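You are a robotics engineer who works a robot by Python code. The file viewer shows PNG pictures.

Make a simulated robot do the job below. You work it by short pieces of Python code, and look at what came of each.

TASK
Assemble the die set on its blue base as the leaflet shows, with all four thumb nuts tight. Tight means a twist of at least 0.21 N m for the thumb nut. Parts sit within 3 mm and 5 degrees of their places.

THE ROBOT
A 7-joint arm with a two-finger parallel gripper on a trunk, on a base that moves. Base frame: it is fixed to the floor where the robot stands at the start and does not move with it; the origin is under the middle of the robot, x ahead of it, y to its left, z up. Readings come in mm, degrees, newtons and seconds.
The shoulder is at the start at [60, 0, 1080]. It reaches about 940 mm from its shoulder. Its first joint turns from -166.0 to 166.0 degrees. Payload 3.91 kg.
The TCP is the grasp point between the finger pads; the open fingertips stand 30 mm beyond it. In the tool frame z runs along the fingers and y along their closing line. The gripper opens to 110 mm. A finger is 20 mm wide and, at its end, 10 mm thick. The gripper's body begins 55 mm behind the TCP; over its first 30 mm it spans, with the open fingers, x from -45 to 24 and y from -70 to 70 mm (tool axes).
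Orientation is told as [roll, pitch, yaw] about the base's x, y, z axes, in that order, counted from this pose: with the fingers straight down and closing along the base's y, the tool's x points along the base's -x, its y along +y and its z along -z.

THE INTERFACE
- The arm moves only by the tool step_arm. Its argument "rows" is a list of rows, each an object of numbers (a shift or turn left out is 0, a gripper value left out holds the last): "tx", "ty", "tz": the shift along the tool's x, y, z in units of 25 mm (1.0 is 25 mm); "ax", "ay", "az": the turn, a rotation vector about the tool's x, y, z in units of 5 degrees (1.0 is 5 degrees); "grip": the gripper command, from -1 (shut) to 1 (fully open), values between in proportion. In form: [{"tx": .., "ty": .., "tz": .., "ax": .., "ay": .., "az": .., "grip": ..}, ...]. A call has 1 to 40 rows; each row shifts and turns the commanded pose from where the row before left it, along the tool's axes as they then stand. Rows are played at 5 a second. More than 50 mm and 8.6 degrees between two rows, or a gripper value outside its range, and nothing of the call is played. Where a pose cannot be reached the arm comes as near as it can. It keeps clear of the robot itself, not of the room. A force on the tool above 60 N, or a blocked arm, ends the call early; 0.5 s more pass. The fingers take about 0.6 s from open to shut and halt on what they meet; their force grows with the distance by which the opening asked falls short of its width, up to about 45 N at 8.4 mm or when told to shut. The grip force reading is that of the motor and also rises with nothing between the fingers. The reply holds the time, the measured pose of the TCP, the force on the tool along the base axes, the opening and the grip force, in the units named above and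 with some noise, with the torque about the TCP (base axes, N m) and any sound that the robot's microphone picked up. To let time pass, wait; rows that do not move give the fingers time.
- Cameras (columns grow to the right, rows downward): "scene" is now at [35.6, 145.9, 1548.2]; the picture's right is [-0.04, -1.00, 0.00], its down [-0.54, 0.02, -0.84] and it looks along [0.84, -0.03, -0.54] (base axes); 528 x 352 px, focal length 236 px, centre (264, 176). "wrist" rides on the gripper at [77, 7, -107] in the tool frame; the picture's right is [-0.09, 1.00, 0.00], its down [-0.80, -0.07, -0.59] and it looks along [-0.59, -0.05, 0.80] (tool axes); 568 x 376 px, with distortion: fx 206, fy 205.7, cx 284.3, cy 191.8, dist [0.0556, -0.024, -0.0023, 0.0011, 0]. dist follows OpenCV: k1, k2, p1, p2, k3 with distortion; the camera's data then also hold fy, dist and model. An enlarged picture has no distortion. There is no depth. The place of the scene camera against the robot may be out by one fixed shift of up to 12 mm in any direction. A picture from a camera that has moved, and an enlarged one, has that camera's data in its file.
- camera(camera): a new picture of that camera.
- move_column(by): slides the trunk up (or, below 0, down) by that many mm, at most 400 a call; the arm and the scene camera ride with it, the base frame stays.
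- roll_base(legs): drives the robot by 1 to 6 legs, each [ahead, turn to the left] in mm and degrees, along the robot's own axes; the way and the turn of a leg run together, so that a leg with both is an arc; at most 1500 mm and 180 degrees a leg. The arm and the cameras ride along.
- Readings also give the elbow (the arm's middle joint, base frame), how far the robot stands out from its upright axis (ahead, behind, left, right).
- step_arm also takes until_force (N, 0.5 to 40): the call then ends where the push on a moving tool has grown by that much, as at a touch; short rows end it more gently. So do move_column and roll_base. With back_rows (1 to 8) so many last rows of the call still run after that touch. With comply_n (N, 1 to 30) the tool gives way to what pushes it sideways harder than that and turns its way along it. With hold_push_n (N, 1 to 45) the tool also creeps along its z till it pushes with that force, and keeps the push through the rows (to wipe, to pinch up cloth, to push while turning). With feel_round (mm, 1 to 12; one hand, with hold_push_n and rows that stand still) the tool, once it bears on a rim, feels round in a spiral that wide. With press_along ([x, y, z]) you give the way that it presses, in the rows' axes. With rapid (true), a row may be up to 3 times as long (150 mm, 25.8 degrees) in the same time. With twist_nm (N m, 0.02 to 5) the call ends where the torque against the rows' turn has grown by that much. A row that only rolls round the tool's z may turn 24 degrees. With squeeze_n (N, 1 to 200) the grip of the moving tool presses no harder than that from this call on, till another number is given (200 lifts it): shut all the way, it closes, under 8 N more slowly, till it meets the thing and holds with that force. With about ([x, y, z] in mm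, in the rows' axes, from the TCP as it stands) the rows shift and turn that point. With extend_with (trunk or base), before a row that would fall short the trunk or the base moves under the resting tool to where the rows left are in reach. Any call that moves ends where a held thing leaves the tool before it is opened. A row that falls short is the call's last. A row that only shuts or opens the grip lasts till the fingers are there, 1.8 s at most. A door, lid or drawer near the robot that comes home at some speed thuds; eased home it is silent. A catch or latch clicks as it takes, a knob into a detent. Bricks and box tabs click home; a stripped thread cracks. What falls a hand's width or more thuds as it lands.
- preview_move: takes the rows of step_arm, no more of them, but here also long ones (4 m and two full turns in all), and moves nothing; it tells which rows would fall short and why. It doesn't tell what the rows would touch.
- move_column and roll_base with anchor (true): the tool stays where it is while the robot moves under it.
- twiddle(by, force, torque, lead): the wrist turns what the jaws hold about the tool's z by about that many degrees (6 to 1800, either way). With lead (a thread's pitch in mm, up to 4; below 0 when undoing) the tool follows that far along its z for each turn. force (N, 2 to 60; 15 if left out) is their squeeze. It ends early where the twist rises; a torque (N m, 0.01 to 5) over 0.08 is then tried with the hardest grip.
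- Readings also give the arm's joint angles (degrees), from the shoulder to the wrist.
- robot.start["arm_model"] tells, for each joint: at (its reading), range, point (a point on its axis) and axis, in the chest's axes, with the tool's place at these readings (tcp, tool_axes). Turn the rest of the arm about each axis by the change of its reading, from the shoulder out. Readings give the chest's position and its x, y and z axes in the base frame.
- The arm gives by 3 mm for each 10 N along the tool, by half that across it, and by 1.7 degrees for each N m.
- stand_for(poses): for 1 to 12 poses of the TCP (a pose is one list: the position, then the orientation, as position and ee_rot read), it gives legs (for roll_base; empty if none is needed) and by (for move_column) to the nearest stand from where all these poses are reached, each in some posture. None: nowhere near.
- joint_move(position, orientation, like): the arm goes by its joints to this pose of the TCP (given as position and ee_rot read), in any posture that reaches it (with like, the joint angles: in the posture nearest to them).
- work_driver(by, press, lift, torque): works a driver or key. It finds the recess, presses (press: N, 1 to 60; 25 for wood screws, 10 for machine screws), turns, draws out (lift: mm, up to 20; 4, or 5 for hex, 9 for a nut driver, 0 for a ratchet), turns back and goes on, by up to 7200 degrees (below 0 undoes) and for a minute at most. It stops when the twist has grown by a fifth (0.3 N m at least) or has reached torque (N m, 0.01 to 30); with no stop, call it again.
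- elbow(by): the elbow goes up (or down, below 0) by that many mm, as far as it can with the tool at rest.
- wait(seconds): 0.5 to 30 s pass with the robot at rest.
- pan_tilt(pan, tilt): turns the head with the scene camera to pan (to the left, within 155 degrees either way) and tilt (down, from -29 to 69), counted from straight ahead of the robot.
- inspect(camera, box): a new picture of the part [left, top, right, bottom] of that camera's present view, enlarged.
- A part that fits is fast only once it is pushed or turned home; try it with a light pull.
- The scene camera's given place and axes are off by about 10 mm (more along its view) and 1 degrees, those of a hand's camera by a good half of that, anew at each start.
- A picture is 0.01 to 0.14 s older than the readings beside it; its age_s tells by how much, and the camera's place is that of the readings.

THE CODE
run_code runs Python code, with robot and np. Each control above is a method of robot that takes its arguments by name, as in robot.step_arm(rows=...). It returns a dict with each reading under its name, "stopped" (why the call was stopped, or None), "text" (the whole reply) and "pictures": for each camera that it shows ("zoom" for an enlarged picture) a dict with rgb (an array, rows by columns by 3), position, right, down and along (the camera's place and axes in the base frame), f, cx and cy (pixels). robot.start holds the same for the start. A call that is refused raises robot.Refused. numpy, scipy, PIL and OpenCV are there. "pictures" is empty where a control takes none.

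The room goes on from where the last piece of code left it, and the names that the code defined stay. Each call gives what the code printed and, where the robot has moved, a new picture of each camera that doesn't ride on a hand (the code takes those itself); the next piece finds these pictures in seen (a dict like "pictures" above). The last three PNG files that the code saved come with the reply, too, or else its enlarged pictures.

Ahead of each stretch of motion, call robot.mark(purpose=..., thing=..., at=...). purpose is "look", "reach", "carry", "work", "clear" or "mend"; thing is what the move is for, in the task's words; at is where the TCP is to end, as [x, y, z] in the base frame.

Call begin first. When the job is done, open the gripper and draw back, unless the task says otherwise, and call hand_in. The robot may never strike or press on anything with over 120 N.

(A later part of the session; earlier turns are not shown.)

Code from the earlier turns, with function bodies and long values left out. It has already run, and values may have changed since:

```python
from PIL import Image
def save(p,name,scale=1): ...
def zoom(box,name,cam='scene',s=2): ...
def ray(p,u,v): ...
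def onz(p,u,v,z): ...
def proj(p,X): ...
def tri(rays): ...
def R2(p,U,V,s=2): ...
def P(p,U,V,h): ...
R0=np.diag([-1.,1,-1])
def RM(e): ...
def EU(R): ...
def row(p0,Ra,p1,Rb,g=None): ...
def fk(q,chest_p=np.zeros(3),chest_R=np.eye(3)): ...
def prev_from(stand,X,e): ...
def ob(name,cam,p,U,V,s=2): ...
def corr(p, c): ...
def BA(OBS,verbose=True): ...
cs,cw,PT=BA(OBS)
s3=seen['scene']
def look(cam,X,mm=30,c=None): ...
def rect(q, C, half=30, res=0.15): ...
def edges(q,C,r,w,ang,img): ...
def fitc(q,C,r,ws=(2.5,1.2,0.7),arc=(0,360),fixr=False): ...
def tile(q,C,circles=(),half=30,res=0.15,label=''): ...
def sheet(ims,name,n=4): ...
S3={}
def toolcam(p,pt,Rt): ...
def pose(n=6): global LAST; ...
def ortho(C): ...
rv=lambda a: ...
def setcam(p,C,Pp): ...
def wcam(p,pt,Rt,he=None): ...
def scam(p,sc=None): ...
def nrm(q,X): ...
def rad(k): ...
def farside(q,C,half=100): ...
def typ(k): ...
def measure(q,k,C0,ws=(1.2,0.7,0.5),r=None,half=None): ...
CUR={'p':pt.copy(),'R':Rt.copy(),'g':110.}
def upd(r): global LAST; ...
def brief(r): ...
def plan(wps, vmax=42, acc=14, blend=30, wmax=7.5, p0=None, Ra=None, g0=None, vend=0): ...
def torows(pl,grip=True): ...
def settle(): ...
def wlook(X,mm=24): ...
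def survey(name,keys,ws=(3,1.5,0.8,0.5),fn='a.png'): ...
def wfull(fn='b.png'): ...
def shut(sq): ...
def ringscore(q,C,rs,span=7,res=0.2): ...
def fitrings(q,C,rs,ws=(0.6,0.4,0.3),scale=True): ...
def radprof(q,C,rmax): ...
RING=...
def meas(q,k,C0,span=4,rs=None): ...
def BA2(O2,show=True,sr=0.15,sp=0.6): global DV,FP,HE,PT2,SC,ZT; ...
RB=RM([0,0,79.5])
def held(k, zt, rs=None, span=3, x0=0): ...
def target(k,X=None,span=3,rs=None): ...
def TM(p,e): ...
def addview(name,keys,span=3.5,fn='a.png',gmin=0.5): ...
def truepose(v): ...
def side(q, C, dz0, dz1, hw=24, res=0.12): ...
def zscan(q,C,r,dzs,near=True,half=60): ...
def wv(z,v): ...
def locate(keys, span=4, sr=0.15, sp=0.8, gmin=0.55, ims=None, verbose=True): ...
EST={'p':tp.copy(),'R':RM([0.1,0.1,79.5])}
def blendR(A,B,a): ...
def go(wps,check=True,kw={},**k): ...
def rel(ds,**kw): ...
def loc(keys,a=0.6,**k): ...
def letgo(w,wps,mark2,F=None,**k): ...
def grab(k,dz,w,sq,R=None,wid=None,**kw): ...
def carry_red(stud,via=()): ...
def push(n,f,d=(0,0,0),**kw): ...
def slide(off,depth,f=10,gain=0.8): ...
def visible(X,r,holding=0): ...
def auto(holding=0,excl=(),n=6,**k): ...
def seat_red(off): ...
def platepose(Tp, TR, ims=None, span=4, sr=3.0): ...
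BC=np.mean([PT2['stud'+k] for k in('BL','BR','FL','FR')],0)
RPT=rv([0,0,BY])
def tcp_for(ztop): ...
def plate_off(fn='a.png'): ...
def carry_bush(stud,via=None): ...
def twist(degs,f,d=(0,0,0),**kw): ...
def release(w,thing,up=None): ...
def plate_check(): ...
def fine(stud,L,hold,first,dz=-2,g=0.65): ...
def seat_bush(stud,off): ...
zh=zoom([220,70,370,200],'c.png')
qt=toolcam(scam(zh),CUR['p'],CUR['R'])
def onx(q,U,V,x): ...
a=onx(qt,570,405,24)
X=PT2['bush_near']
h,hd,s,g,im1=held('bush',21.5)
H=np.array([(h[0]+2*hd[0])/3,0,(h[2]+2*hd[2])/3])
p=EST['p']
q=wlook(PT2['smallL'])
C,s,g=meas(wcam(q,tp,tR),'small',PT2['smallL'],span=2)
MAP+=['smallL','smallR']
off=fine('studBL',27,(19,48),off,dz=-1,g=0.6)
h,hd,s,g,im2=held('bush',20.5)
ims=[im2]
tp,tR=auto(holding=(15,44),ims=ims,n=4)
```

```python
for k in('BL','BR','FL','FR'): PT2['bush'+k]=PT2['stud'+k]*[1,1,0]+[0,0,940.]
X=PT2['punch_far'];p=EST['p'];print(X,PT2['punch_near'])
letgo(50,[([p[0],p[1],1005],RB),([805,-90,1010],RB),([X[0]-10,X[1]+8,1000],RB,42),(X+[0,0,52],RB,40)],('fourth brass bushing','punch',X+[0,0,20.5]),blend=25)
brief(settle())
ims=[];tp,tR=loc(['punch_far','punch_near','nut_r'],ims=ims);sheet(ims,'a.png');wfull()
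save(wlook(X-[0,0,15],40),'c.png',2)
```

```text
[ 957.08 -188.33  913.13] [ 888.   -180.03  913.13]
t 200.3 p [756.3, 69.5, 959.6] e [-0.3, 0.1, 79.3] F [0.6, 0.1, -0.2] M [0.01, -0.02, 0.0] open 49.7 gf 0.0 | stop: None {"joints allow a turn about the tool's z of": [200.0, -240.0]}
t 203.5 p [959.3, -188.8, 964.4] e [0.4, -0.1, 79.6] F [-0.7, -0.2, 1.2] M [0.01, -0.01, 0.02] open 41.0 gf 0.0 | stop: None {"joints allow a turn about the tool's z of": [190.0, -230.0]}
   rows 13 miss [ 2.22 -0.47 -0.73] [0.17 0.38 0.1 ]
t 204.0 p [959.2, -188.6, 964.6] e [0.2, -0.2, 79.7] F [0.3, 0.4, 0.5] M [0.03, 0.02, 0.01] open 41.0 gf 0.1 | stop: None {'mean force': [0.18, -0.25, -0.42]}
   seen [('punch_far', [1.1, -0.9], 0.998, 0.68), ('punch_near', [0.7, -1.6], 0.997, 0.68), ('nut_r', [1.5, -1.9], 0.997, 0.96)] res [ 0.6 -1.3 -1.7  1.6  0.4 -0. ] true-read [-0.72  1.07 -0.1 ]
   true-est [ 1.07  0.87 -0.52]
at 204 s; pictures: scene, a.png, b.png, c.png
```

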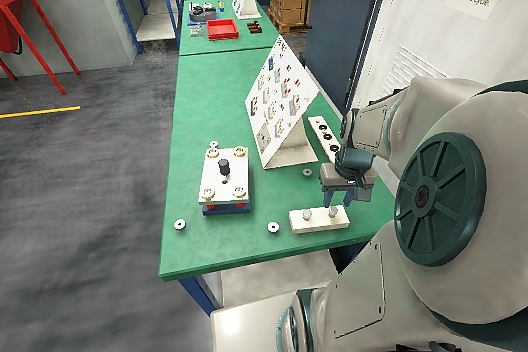

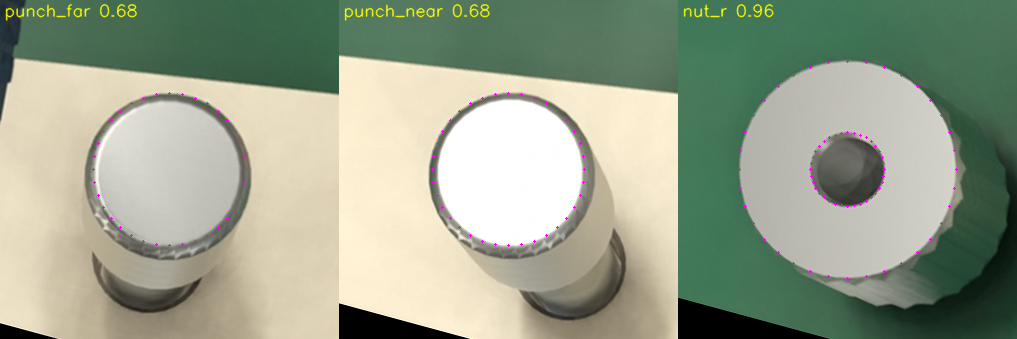

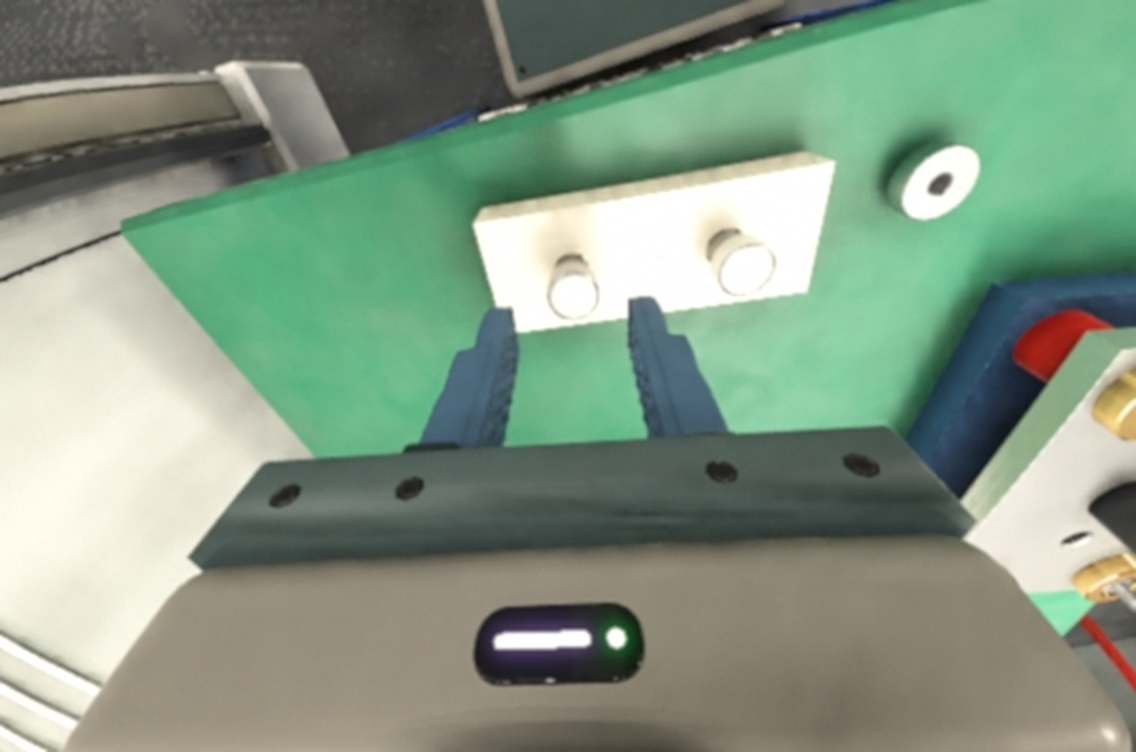

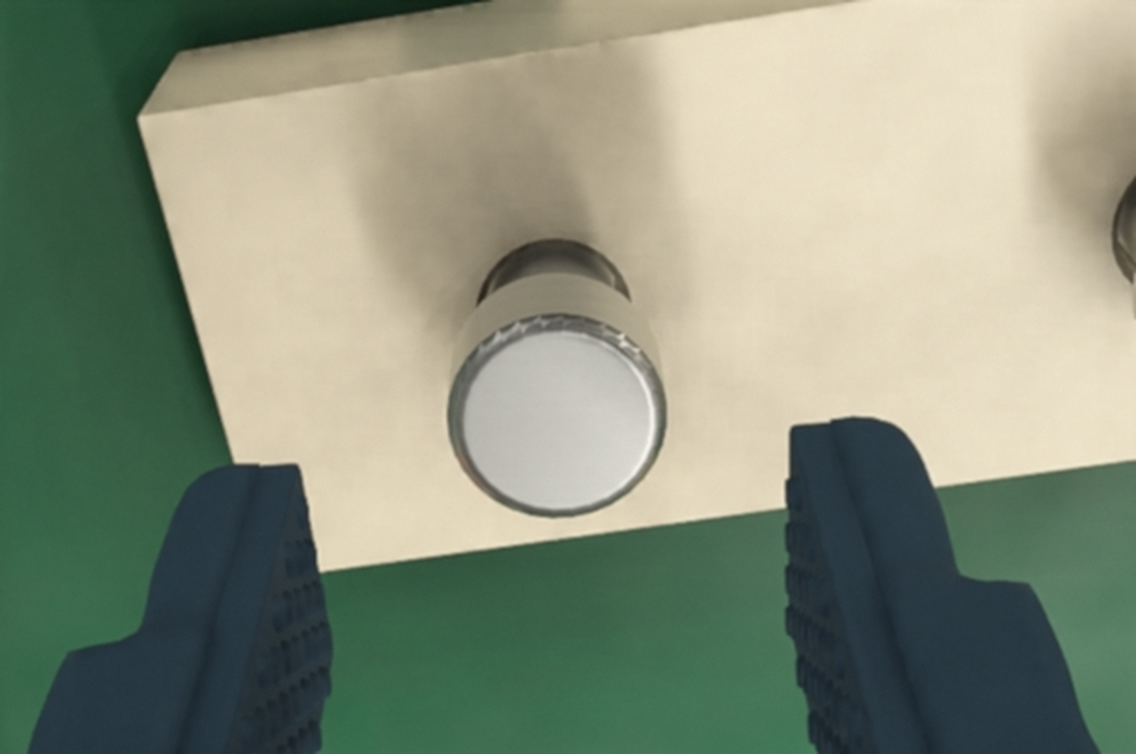

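```python
RING['punch']=[10.9]
def held_punch(zt=21.7):
    p,R=CUR['p'],CUR['R'];z=wlook(p+R@[0,0,zt+15],30);q=wcam(z,np.zeros(3),R0)
    C,rr,g=fitc(q,R0@[0,0,zt],10.9,ws=(2,1,0.5,0.3),arc=(-60,60),fixr=True)
    C2,r2,g2=fitc(q,C+[0,0,1.2],9.4,ws=(0.5,0.3))
    return R0@C,R0@C2,r2,g,g2,q
PT2['punch_far']=np.array([957.4,-188.7,913.1]);X=PT2['punch_far']
go([(X+[0,0,20.5],RB,36)],vmax=20,acc=8);shut(200)
a=held_punch();print(a[:5])
assert 18.5<LAST['opening']<23
p=EST['p'];X=PT2['smallL'];H=np.array([a[1][0],0,20.5]);tgt=X+[0,0,6]-RB@(H+[0,0,53])
robot.mark(purpose='carry',thing='punch',at=[float(X[0]),float(X[1]),960.])
go([(p+[0,0,32],RB),(p+[0,0,80],RB),([790,-60,1056],RB),([tgt[0],tgt[1],1056],RB),(tgt,RB)],blend=25,acc=11);brief(settle())
a=held_punch();print(a[:5]);save(a[5],'b.png',2)
ims=[];tp,tR=auto(holding=(19,75),ims=ims,excl=('smallL',));sheet(ims,'a.png')
z=look('scene',X+[-8,-3,20],mm=30);save(z,'c.png',2);qs=scam(z)
```

```text
t 205.7 p [954.2, -187.9, 932.4] e [-0.3, 0.0, 79.6] F [1.1, -0.1, 0.7] M [0.04, 0.02, -0.03] open 36.1 gf 0.1 | stop: None {"joints allow a turn about the tool's z of": [190.0, -160.0]}
   rows 4 miss [-3.2  0.8 -1.2] [-0.05 -0.3   0.1 ]
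t 206.3 p [954.6, -187.9, 932.2] e [-0.4, 0.0, 79.6] F [1.1, -0.2, -0.4] M [0.02, -0.07, 0.01] open 20.6 gf 45.2 | stop: None {'mean force': [0.78, 0.16, -0.14], "joints allow a turn about the tool's z of": [190.0, -160.0]}
(array([ 0.67, -0.62, 21.7 ]), array([ 0.34, -0.32, 20.5 ]), np.float64(9.51217736605217), 1.0, 0.975)
t 209.7 p [707.6, 37.6, 1006.9] e [0.2, 0.1, 79.7] F [-0.7, 0.7, -1.1] M [0.01, 0.0, 0.02] open 20.5 gf 45.5 | stop: None {"joints allow a turn about the tool's z of": [160.0, -250.0]}
   rows 15 miss [ 0.13 -0.61 -0.1 ] [-0.06  0.21  0.2 ]
t 210.2 p [707.5, 37.9, 1006.9] e [0.2, 0.1, 79.7] F [-0.4, 0.1, -1.0] M [-0.03, 0.0, -0.03] open 20.5 gf 44.9 | stop: None {'mean force': [0.18, -0.11, -0.78]}
(array([ 0.73, -0.53, 21.7 ]), array([ 0.35, -0.2 , 20.5 ]), np.float64(9.5341884026947), 1.0, 0.975)
   seen [('smallR', [-0.3, -0.4], 1.01, 1.0), ('nut_far', [-2.2, -0.3], 0.996, 0.93)] res [ 0.2  0.  -0.2  0.1] true-read [0.17 0.33 1.12]
   true-est [0.18 0.11 1.04]
at 210 s; pictures: scene, b.png, a.png, c.png
```

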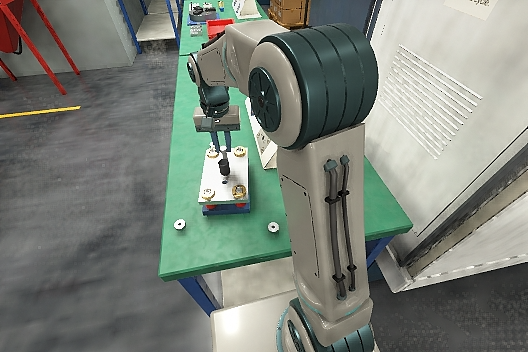

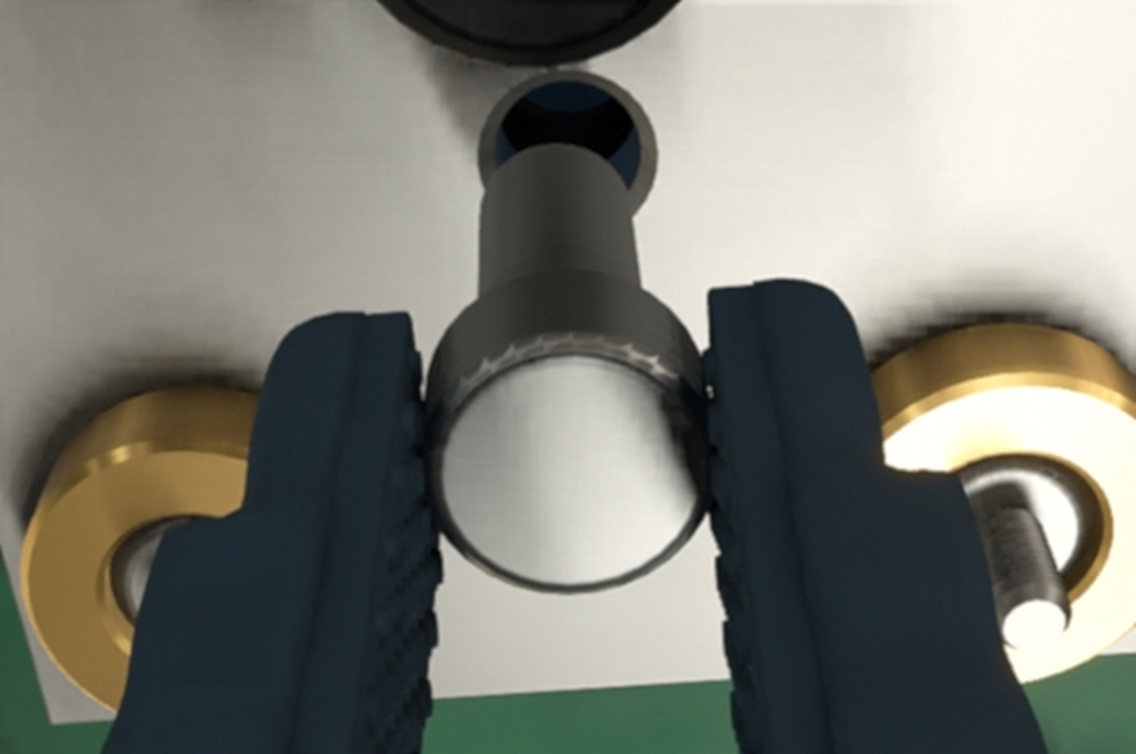

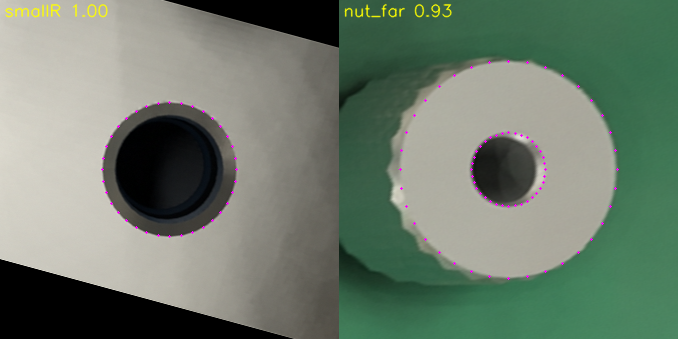

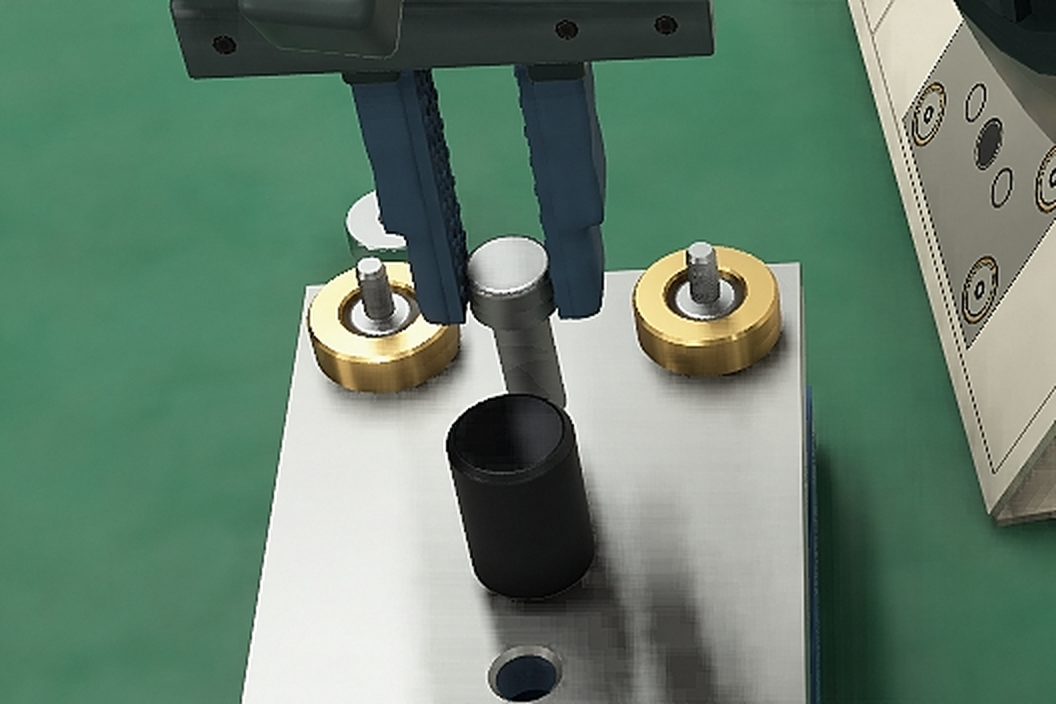

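```python
def tipfit(q,zs=(66,69,72,75),y0=-1):
    out=[]
    for zt in zs:
        C,rr,g=fitc(q,R0@[0.4+(69-zt)*0.43,y0,zt],6.8,ws=(1.5,0.8,0.4),arc=(115,245),fixr=True);out.append(R0@C);print('tip',zt,R0@C,round(g,2))
    return out
q=a[5];o=tipfit(q)
print(zscan(q,R0@[0.4,-0.5,20.5],10.9,np.arange(-3,-20,-0.1),half=40))
C,s,g,im=target('smallL');print('hole',C,s,g,'in tool',CUR['R'].T@(C-CUR['p']))
sheet([im,tile(q,R0@o[1],[(R0@o[1],6.8)],half=22,res=0.13)],'a.png')
Image.fromarray(side(qs,np.array([707.6,37.7,960.]),-40,45,hw=30,res=0.1)).save('b.png')
```

```text
tip 66 [ 1.03 -0.95 66.  ] 1.0
tip 69 [-0.12 -1.06 69.  ] 1.0
tip 72 [-1.25 -1.13 72.  ] 1.0
tip 75 [-2.39 -1.23 75.  ] 1.0
[(-11.3, 1.17)]
hole [706.97  37.01 927.5 ] 1.006415659747822 0.6916666666666667 in tool [ 0.83  0.08 79.4 ]
at 210 s; pictures: a.png, b.png
```

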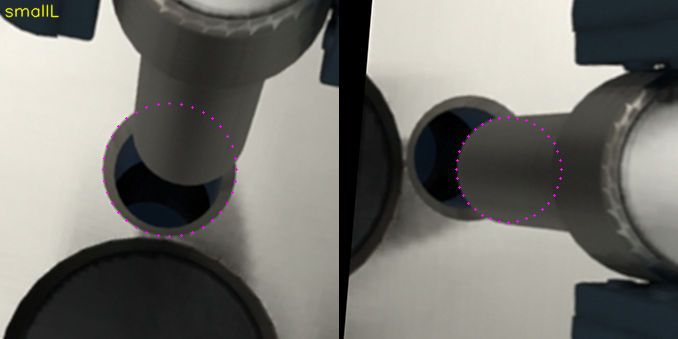

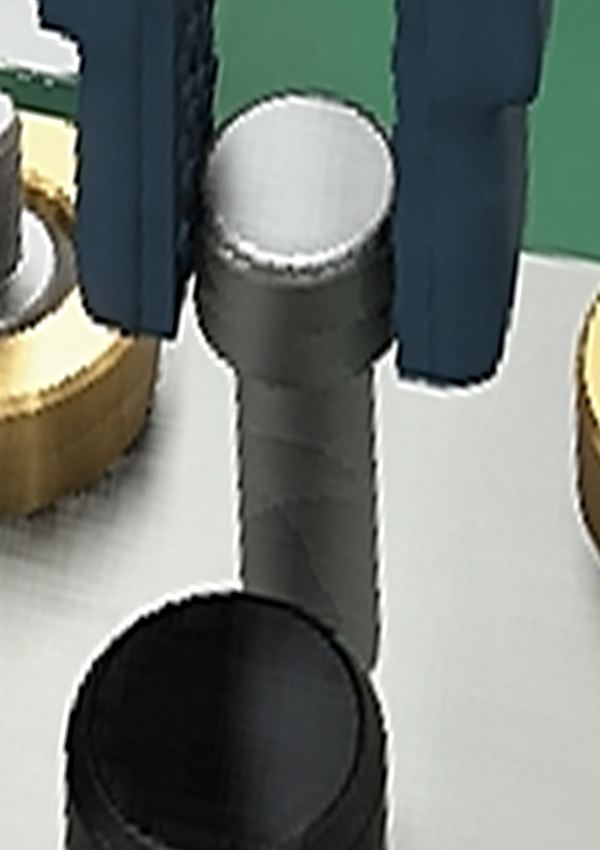

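```python
def trow(t=(0,0,0),a=(0,0,0)):
    return dict(tx=t[0]/25,ty=t[1]/25,tz=t[2]/25,ax=a[0]/5,ay=a[1]/5,az=a[2]/5)
def tstep(t=(0,0,0),a=(0,0,0),**kw):
    r=upd(robot.step_arm(rows=[trow([float(x) for x in t],[float(x) for x in a])],**kw));EST['p']=EST['p']+EST['R']@np.array(t,float);EST['R']=EST['R']@rv(a);brief(r);return r
tstep((0.2,-0.1,7),(-0.9,0,0));brief(settle())
a=held_punch();q=a[5];save(q,'b.png',2);o=tipfit(q,zs=(68.5,))
tp,tR=auto(holding=(19,75),excl=('smallL',))
print('tip',tp+tR@o[0]-PT2['smallL'],'head',tp+tR@a[1]-PT2['smallL'])
```

```text
t 210.9 p [707.5, 38.5, 999.9] e [0.9, -0.1, 79.4] F [-0.1, -0.4, -0.9] M [0.02, 0.02, 0.0] open 20.5 gf 45.1 | stop: None {"joints allow a turn about the tool's z of": [160.0, -250.0]}
t 211.4 p [707.4, 38.5, 1000.1] e [0.9, -0.1, 79.5] F [0.3, 0.0, 0.3] M [-0.01, -0.01, 0.01] open 20.5 gf 45.2 | stop: None {'mean force': [0.07, 0.08, -0.75]}
tip 68.5 [ 0.12 -1.05 68.5 ] 1.0
   seen [('smallR', [-0.6, 0.4], 1.011, 1.0), ('nut_far', [-1.5, -0.2], 1.0, 0.93)] res [ 0.  -0.1 -0.   0.2] true-read [ 0.31 -0.33  0.41]
   true-est [ 0.06  0.2  -0.1 ]
tip [0.37 0.26 4.5 ] head [ 0.21 -0.03 52.5 ]
at 211 s; pictures: scene, b.png
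```

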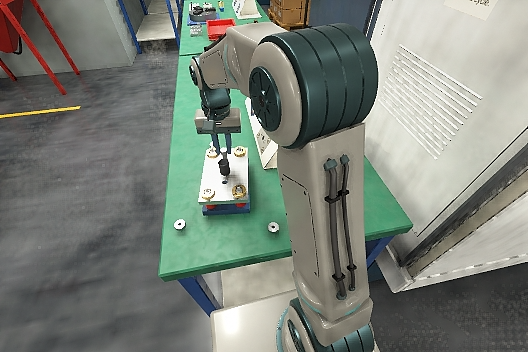

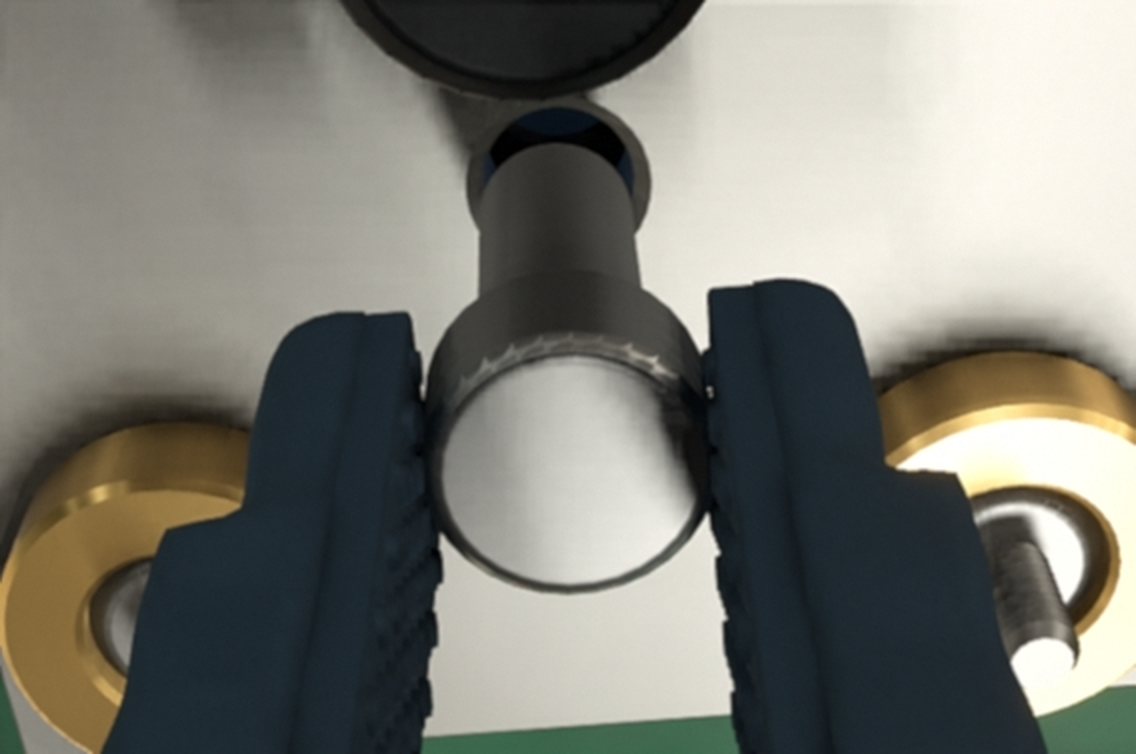

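```python
def dn(): return [float(x) for x in EST['R'].T@[0,0,-1.]]
push(15,9,d=(-0.1,-0.1,0),press_along=dn());brief(settle())
a=held_punch();print(a[:5]);save(a[5],'b.png',2)
tp,tR=auto(holding=(19,35),excl=('smallL',));print('head',tp+tR@a[1]-PT2['smallL'])
z=look('scene',np.array([BC[0]-8,BC[1]-10,925.]),mm=55);save(z,'c.png',2)
```

```text
t 214.9 p [707.2, 37.6, 959.6] e [0.8, -0.2, 79.5] F [0.4, 0.0, 7.1] M [-0.06, -0.07, -0.02] open 20.5 gf 44.8 | stop: None {'mean force': [0.15, 0.58, 1.46], "joints allow a turn about the tool's z of": [160.0, -250.0]}
t 215.4 p [707.2, 37.6, 959.6] e [0.8, -0.2, 79.5] F [0.2, -0.2, 6.5] M [-0.03, -0.08, -0.05] open 20.5 gf 45.0 | stop: None {'mean force': [0.54, 0.68, 7.61]}
(array([-0.09, -0.09, 21.7 ]), array([ 0.06,  0.09, 20.5 ]), np.float64(9.468487096331861), 1.0, 1.0)
   seen [('smallR', [-0.6, -0.2], 1.017, 1.0), ('nut_far', [-0.1, -0.7], 1.006, 0.93)] res [-0.1 -0.   0.1  0. ] true-read [ 0.43  0.24 -0.28]
   true-est [ 0.04 -0.15 -0.28]
head [-0.15  0.06 11.33]
at 215 s; pictures: scene, b.png, c.png
```

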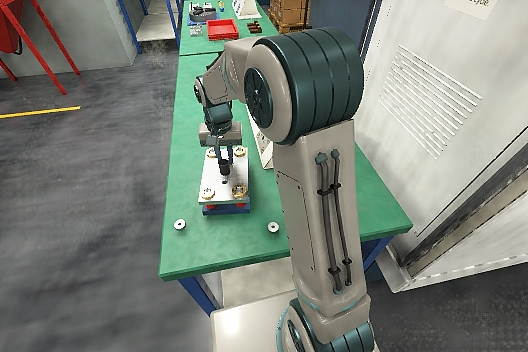

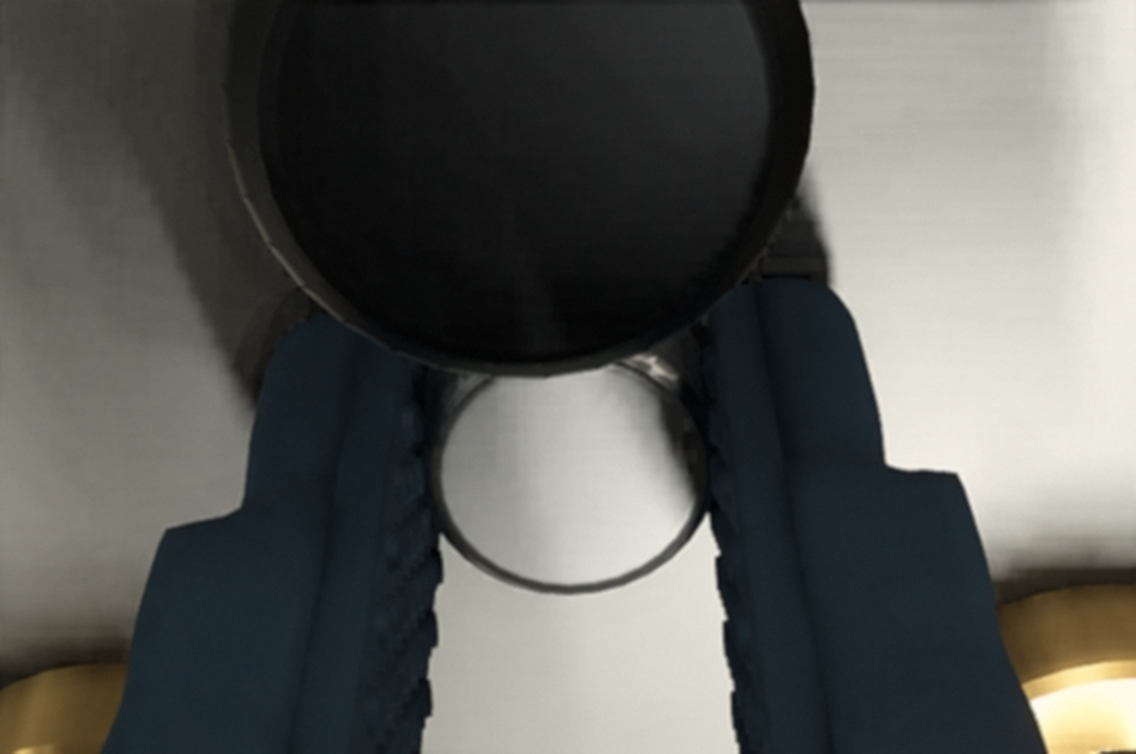

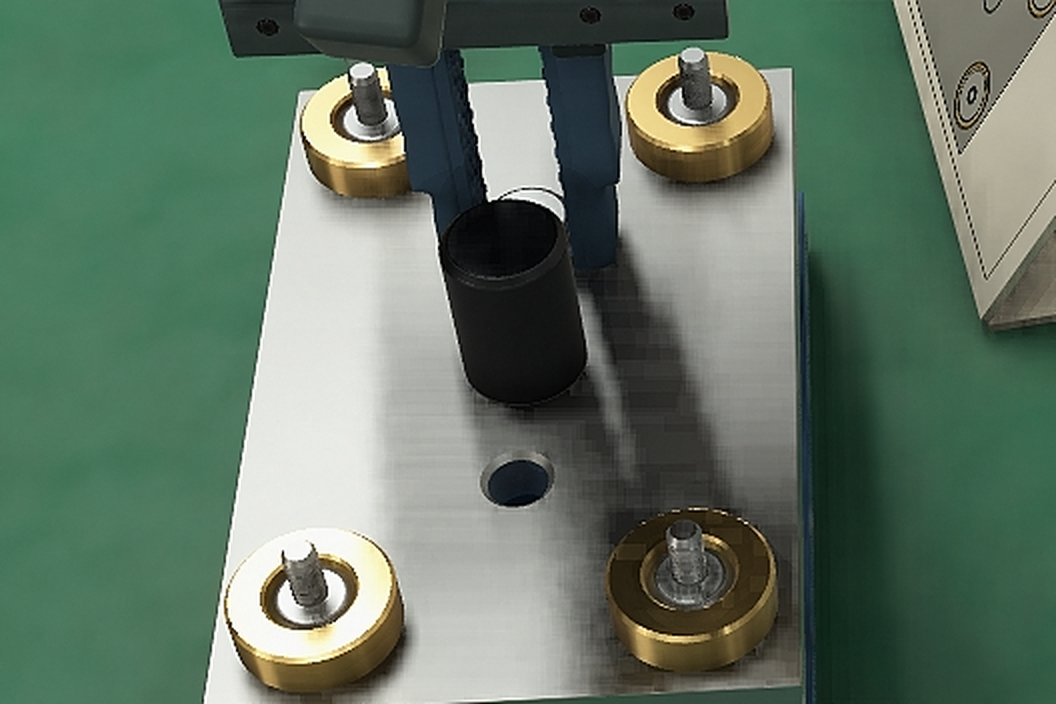

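```python
X=PT2['punch_near'];p=EST['p']
print(robot.preview_move(rows=[row(p,EST['R'],p+[0,0,55],RB),row(p+[0,0,55],RB,X+[0,0,70],RB),row(X+[0,0,70],RB,X+[0,0,18],RB)])['text'])
letgo(34,[([p[0],p[1],1020],RB),([790,-60,1018],RB),([X[0]-8,X[1]+8,1000],RB,40),(X+[0,0,52],RB,40)],('punch','second punch',X+[0,0,20.5]),blend=20)
brief(settle())
q=wlook(X,24);C,rr,g=fitc(q,X,9.45,ws=(2.5,1,0.5,0.3));print('head',C,rr,g)
ims=[tile(q,C,[(C,rr)],half=22,res=0.13)];tp,tR=loc(['nut_r'],ims=ims);sheet(ims,'a.png');wfull();print('head true',C+tp-CUR['p'],X)
```

```text
every row is in reach
t 216.1 p [707.6, 36.5, 958.0] e [0.7, -0.1, 79.5] F [0.2, -1.0, 0.3] M [-0.03, 0.01, 0.01] open 33.7 gf 0.1 | stop: None {"joints allow a turn about the tool's z of": [160.0, -250.0]}
t 218.9 p [888.0, -181.1, 964.9] e [-0.1, 0.4, 79.6] F [0.7, 0.1, -0.4] M [-0.02, 0.0, -0.02] open 39.8 gf 0.0 | stop: None {"joints allow a turn about the tool's z of": [180.0, -250.0]}
   rows 12 miss [ 0.   -1.07 -0.23] [-0.41 -0.03  0.1 ]
t 219.4 p [887.8, -181.1, 965.0] e [-0.1, 0.4, 79.6] F [0.8, 0.0, 0.4] M [-0.01, -0.01, -0.04] open 39.8 gf 0.1 | stop: None {'mean force': [0.16, 0.42, -0.07]}
head [ 887.39 -181.01  913.13] 9.884353606206172 0.975
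   seen [('nut_r', [0.4, -1.3], 1.002, 1.0)] res [0.1 0.1] true-read [-0.25  0.98  0.23]
   true-est [-0.45  0.07  0.14]
head true [ 887.14 -180.03  913.36] [ 888.   -180.03  913.13]
at 219 s; pictures: scene, a.png, b.png
```

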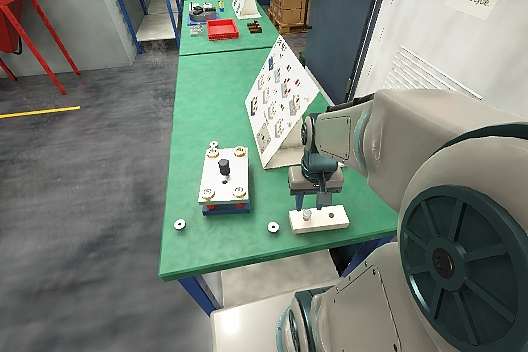

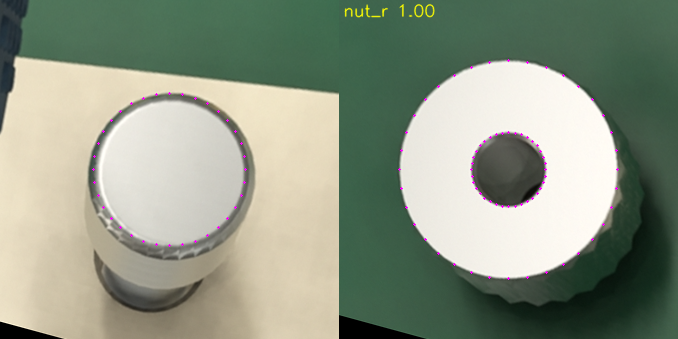

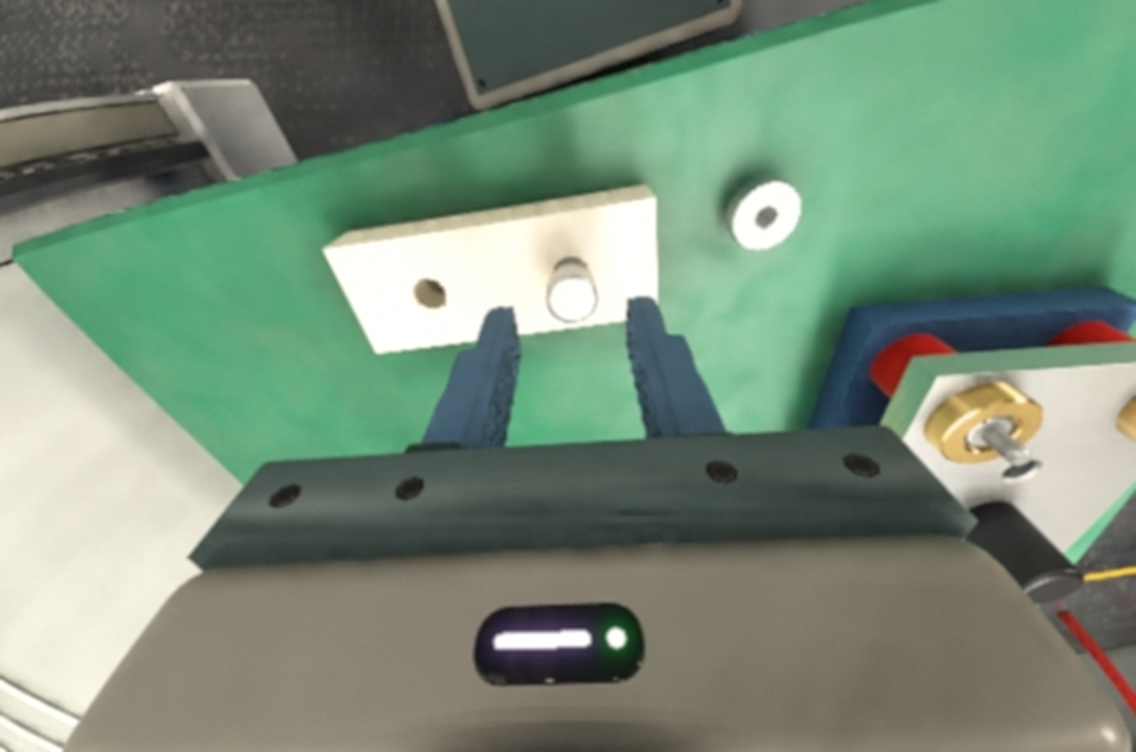

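```python
X=np.array([887.4,-180.3,913.1])
go([(X+[0,0,21],RB,36)],vmax=20,acc=8);shut(200)
a=held_punch();print(a[:5])
assert 18.5<LAST['opening']<23
p=EST['p'];X=PT2['smallR'];H=np.array([a[1][0],0,20.5]);tgt=X+[0,0,8]-RB@(H+[0,0,48])
robot.mark(purpose='carry',thing='second punch',at=[float(X[0]),float(X[1]),960.])
go([(p+[0,0,32],RB),(p+[0,0,80],RB),([770,-85,1046],RB),([tgt[0],tgt[1],1046],RB),(tgt,RB)],blend=22,acc=11);brief(settle())
a=held_punch();print(a[:5]);q=a[5];save(q,'b.png',2);o=tipfit(q,zs=(68.5,),y0=0)
ims=[];tp,tR=auto(holding=(19,75),ims=ims,excl=('smallL','smallR'));sheet(ims,'a.png')
print('tip',tp+tR@o[0]-PT2['smallR'],'head',tp+tR@a[1]-PT2['smallR'])
z=look('scene',X+[-8,-3,20],mm=30);save(z,'c.png',2);qs=scam(z)
```

```text
t 220.7 p [886.9, -180.4, 934.2] e [0.0, -0.2, 79.6] F [0.4, -1.3, 0.1] M [-0.01, -0.02, 0.02] open 36.7 gf 0.1 | stop: None {"joints allow a turn about the tool's z of": [180.0, -180.0]}
   rows 4 miss [-0.5 -0.1  0.1] [ 0.2  -0.04  0.1 ]
t 221.2 p [886.6, -180.3, 934.2] e [0.1, -0.2, 79.6] F [-0.4, 0.1, -0.6] M [0.03, 0.02, -0.01] open 20.4 gf 45.0 | stop: None {'mean force': [-0.69, 0.13, 0.19], "joints allow a turn about the tool's z of": [180.0, -180.0]}
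(array([ 1.05, -0.63, 21.7 ]), array([ 0.68, -0.39, 20.5 ]), np.float64(9.446258652278203), 1.0, 0.9833333333333333)
t 224.2 p [693.5, -34.8, 1005.6] e [0.1, 0.0, 79.5] F [-0.8, -0.2, -0.4] M [-0.05, -0.03, 0.01] open 20.4 gf 45.0 | stop: None {"joints allow a turn about the tool's z of": [140.0, -210.0]}
   rows 13 miss [-0.18  1.39  1.6 ] [0.02 0.1  0.  ]
t 224.7 p [693.4, -34.9, 1005.7] e [0.1, 0.0, 79.5] F [0.4, -0.4, -0.2] M [0.01, -0.03, 0.01] open 20.4 gf 45.0 | stop: None {'mean force': [0.01, -0.01, -0.75]}
(array([ 1.16, -0.44, 21.7 ]), array([ 0.67, -0.25, 20.5 ]), np.float64(9.437051492675044), 1.0, 1.0)
tip 68.5 [ 0.44 -0.89 68.5 ] 1.0
   seen [('studFR', [-0.3, 0.2], 1.01, 1.0), ('nut_far', [1.0, -0.1], 1.006, 0.93)] res [-0.1 -0.   0.1 -0. ] true-read [ 0.11  0.07 -0.7 ]
   true-est [-0.14  1.15  0.76]
tip [0.59 1.47 9.  ] head [ 0.04  1.33 57.  ]
at 225 s; pictures: scene, b.png, a.png, c.png
```

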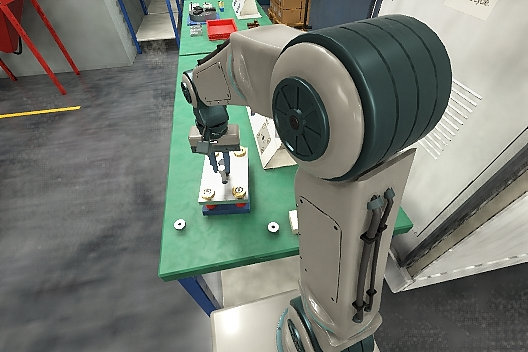

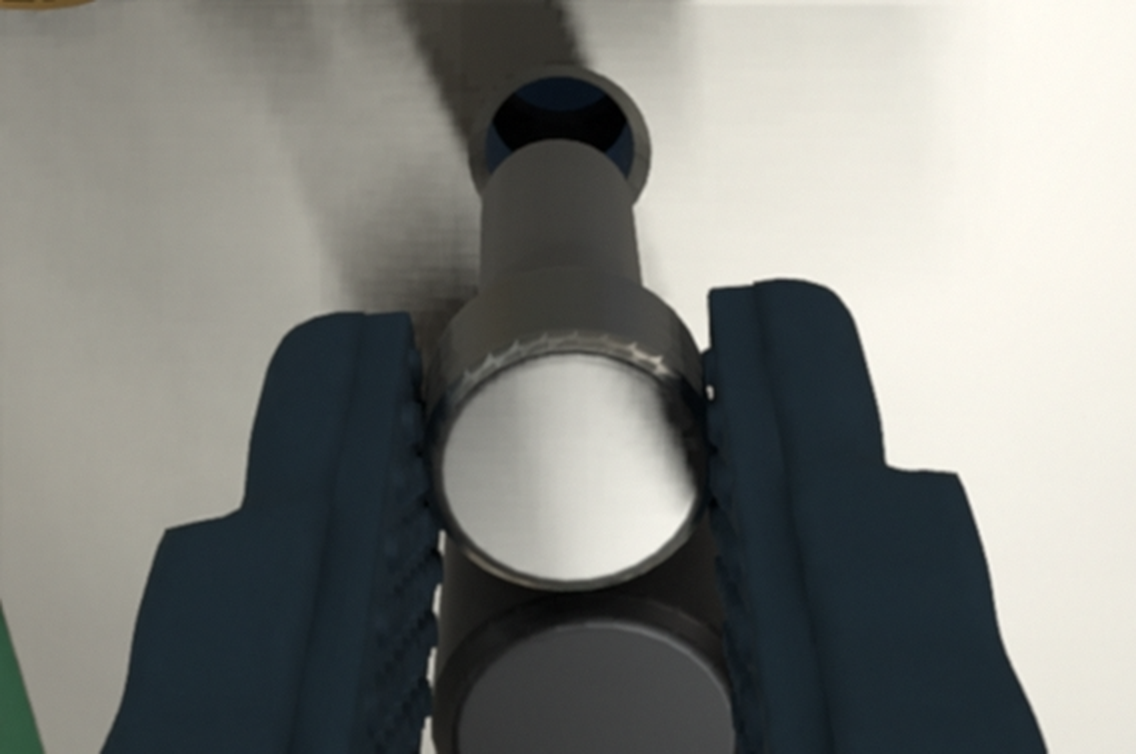

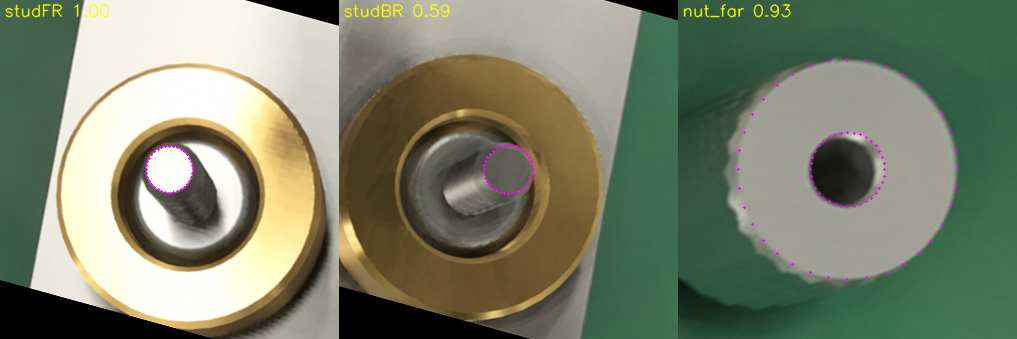

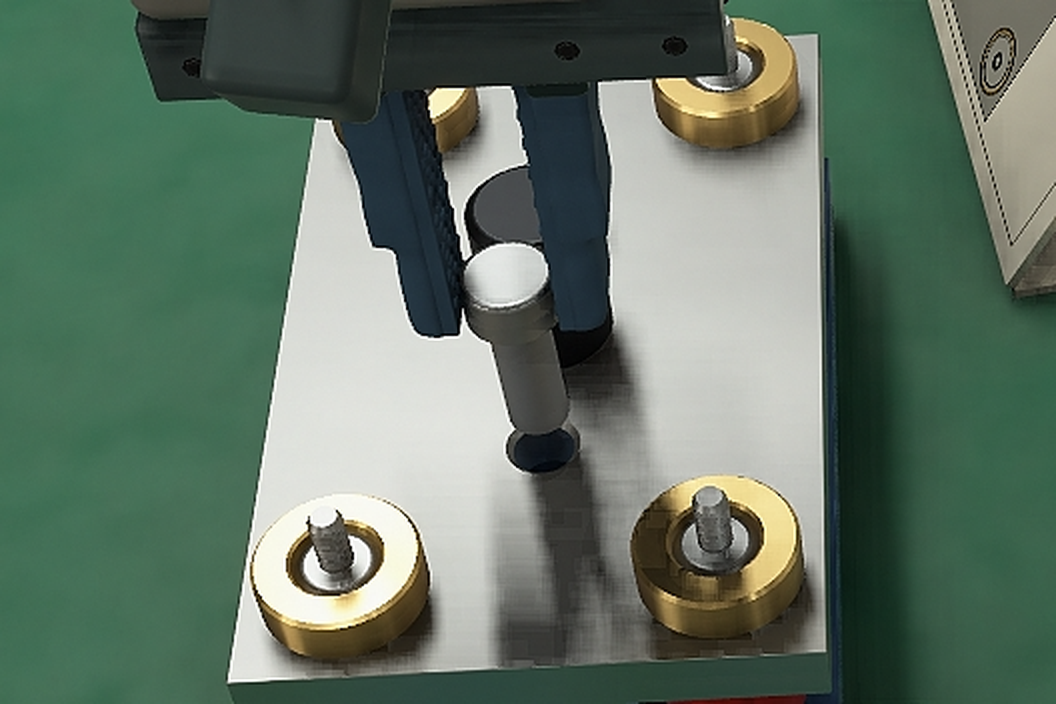

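```python
tstep((0.95,-0.1,4),(-0.55,0,0));settle()
tp,tR=auto(holding=(19,75),excl=('smallL','smallR'))
off=tp+tR@o[0]-PT2['smallR'];print('tip',off,'head',tp+tR@a[1]-PT2['smallR'])
assert np.linalg.norm(off[:2])<1.4
push(15,9,d=(-0.5*off[0],-0.5*off[1],0),press_along=dn());brief(settle())
a=held_punch();print(a[:5]);save(a[5],'b.png',2)
tp,tR=auto(holding=(19,35),excl=('smallL','smallR'));print('head',tp+tR@a[1]-PT2['smallR'])
MAP=[m for m in MAP if not m.startswith('small')]
```

```text
t 225.2 p [693.3, -37.7, 1000.4] e [0.7, 0.1, 79.5] F [-0.1, 0.2, -0.3] M [-0.03, 0.0, -0.01] open 20.4 gf 45.3 | stop: None {"joints allow a turn about the tool's z of": [140.0, -210.0]}
   seen [('studBR', [-1.0, -1.5], 1.047, 0.67), ('studFR', [-1.1, -1.5], 1.009, 1.0), ('nut_far', [-1.7, -2.3], 1.0, 0.9)] res [-0.  -0.5 -0.1  0.4  0.1  0.2] true-read [ 0.94  1.41 -0.07]
   true-est [ 0.86  0.05 -0.06]
tip [0.86 0.37 4.63] head [ 0.7   0.05 52.63]
t 229.1 p [693.3, -35.7, 959.9] e [0.7, -0.1, 79.5] F [1.1, -0.3, 9.8] M [0.0, 0.02, 0.02] open 20.4 gf 45.4 | stop: None {'mean force': [-0.29, -0.18, 0.61], "joints allow a turn about the tool's z of": [150.0, -210.0]}
t 229.6 p [693.3, -35.7, 959.9] e [0.7, -0.1, 79.5] F [0.5, -0.7, 9.8] M [-0.01, 0.0, -0.02] open 20.4 gf 45.7 | stop: None {'mean force': [0.74, -0.98, 9.57]}
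(array([ 0.83, -0.85, 21.7 ]), array([ 0.52, -0.6 , 20.5 ]), np.float64(9.40272960212131), 1.0, 0.9333333333333333)
   seen [('studFR', [-0.5, 0.7], 0.999, 1.0), ('studBR', [-0.5, 0.7], 1.006, 0.78), ('nut_far', [-0.9, 0.2], 1.001, 0.89)] res [-0.   0.3 -0.1 -0.7  0.1  0.3] true-read [ 0.47 -0.7  -0.  ]
   true-est [ 0.2  0.  -0. ]
head [ 0.49 -0.08 11.89]
at 230 s; pictures: scene, b.png
```

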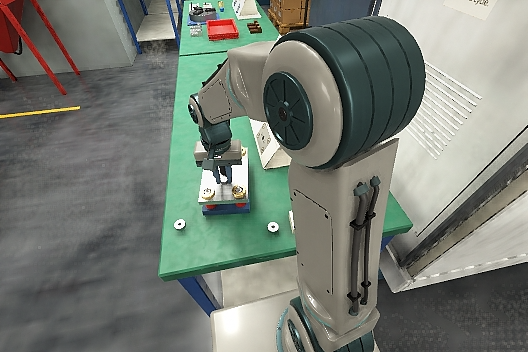

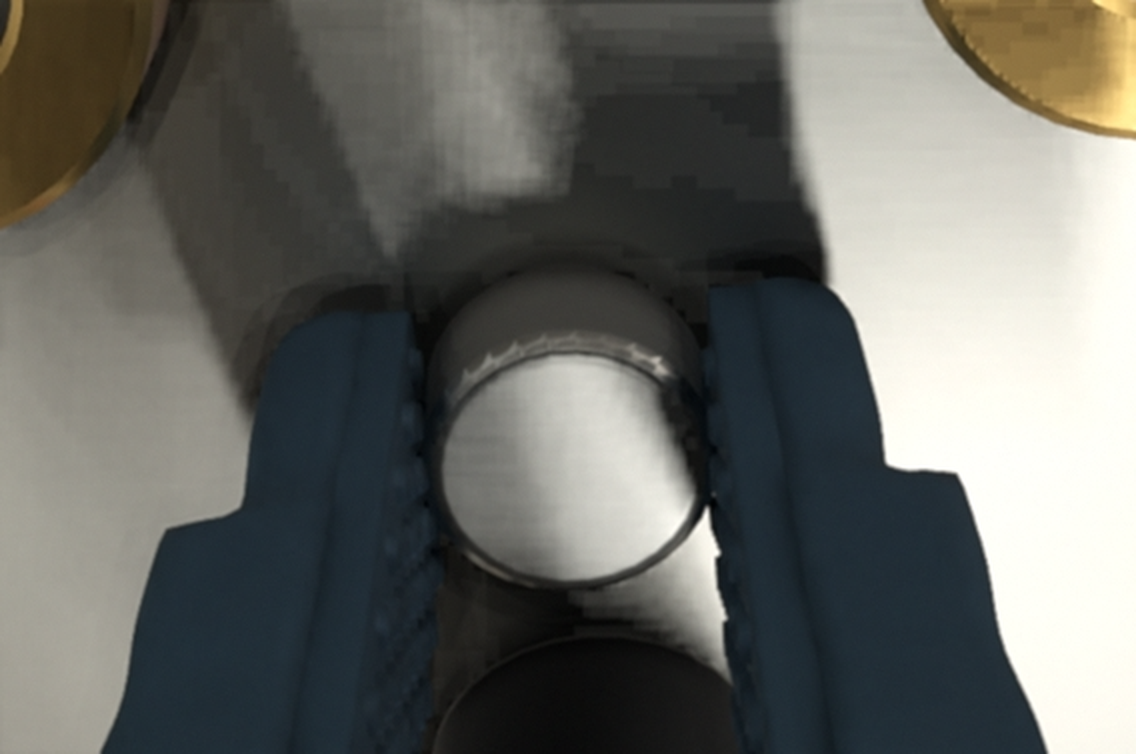

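```python
qs=scam(S3['w1']);save(qs,'a.png',2)
im=rect(qs,np.array([1088,100,873.]),half=130,res=0.3);Image.fromarray(im).save('b.png')
print(PT['w1'],[onz(scam(s3),u,v,873) for u,v in[(340,155),(334,147),(328,137),(324,127)]])
print(LAST['joint angles'],LAST['elbow'])
pts,_=fk(LAST['joint angles'],np.array(LAST['chest position']),np.array(LAST['chest axes']).T);print(pts)
```

```text
[1079.38   21.7   873.49] [array([1091.41,   32.79,  873.  ]), array([1089.11,   75.7 ,  873.  ]), array([1091.35,  132.2 ,  873.  ]), array([1101.22,  191.97,  873.  ])]
[-8.3, 10.9, 10.8, 114.8, -1.8, 54.0, 30.3] [796.7, -327.6, 1337.1]
[[ 823.07 -432.4   811.04]
 [ 823.09 -432.5   971.04]
 [ 820.07 -411.25 1082.97]
 [ 800.71 -326.54 1337.2 ]
 [ 763.01 -219.88 1302.98]
 [ 695.87  -38.   1164.92]
 [ 695.    -37.6  1094.93]
 [ 693.34  -36.84  959.94]]
at 230 s; pictures: a.png, b.png
```

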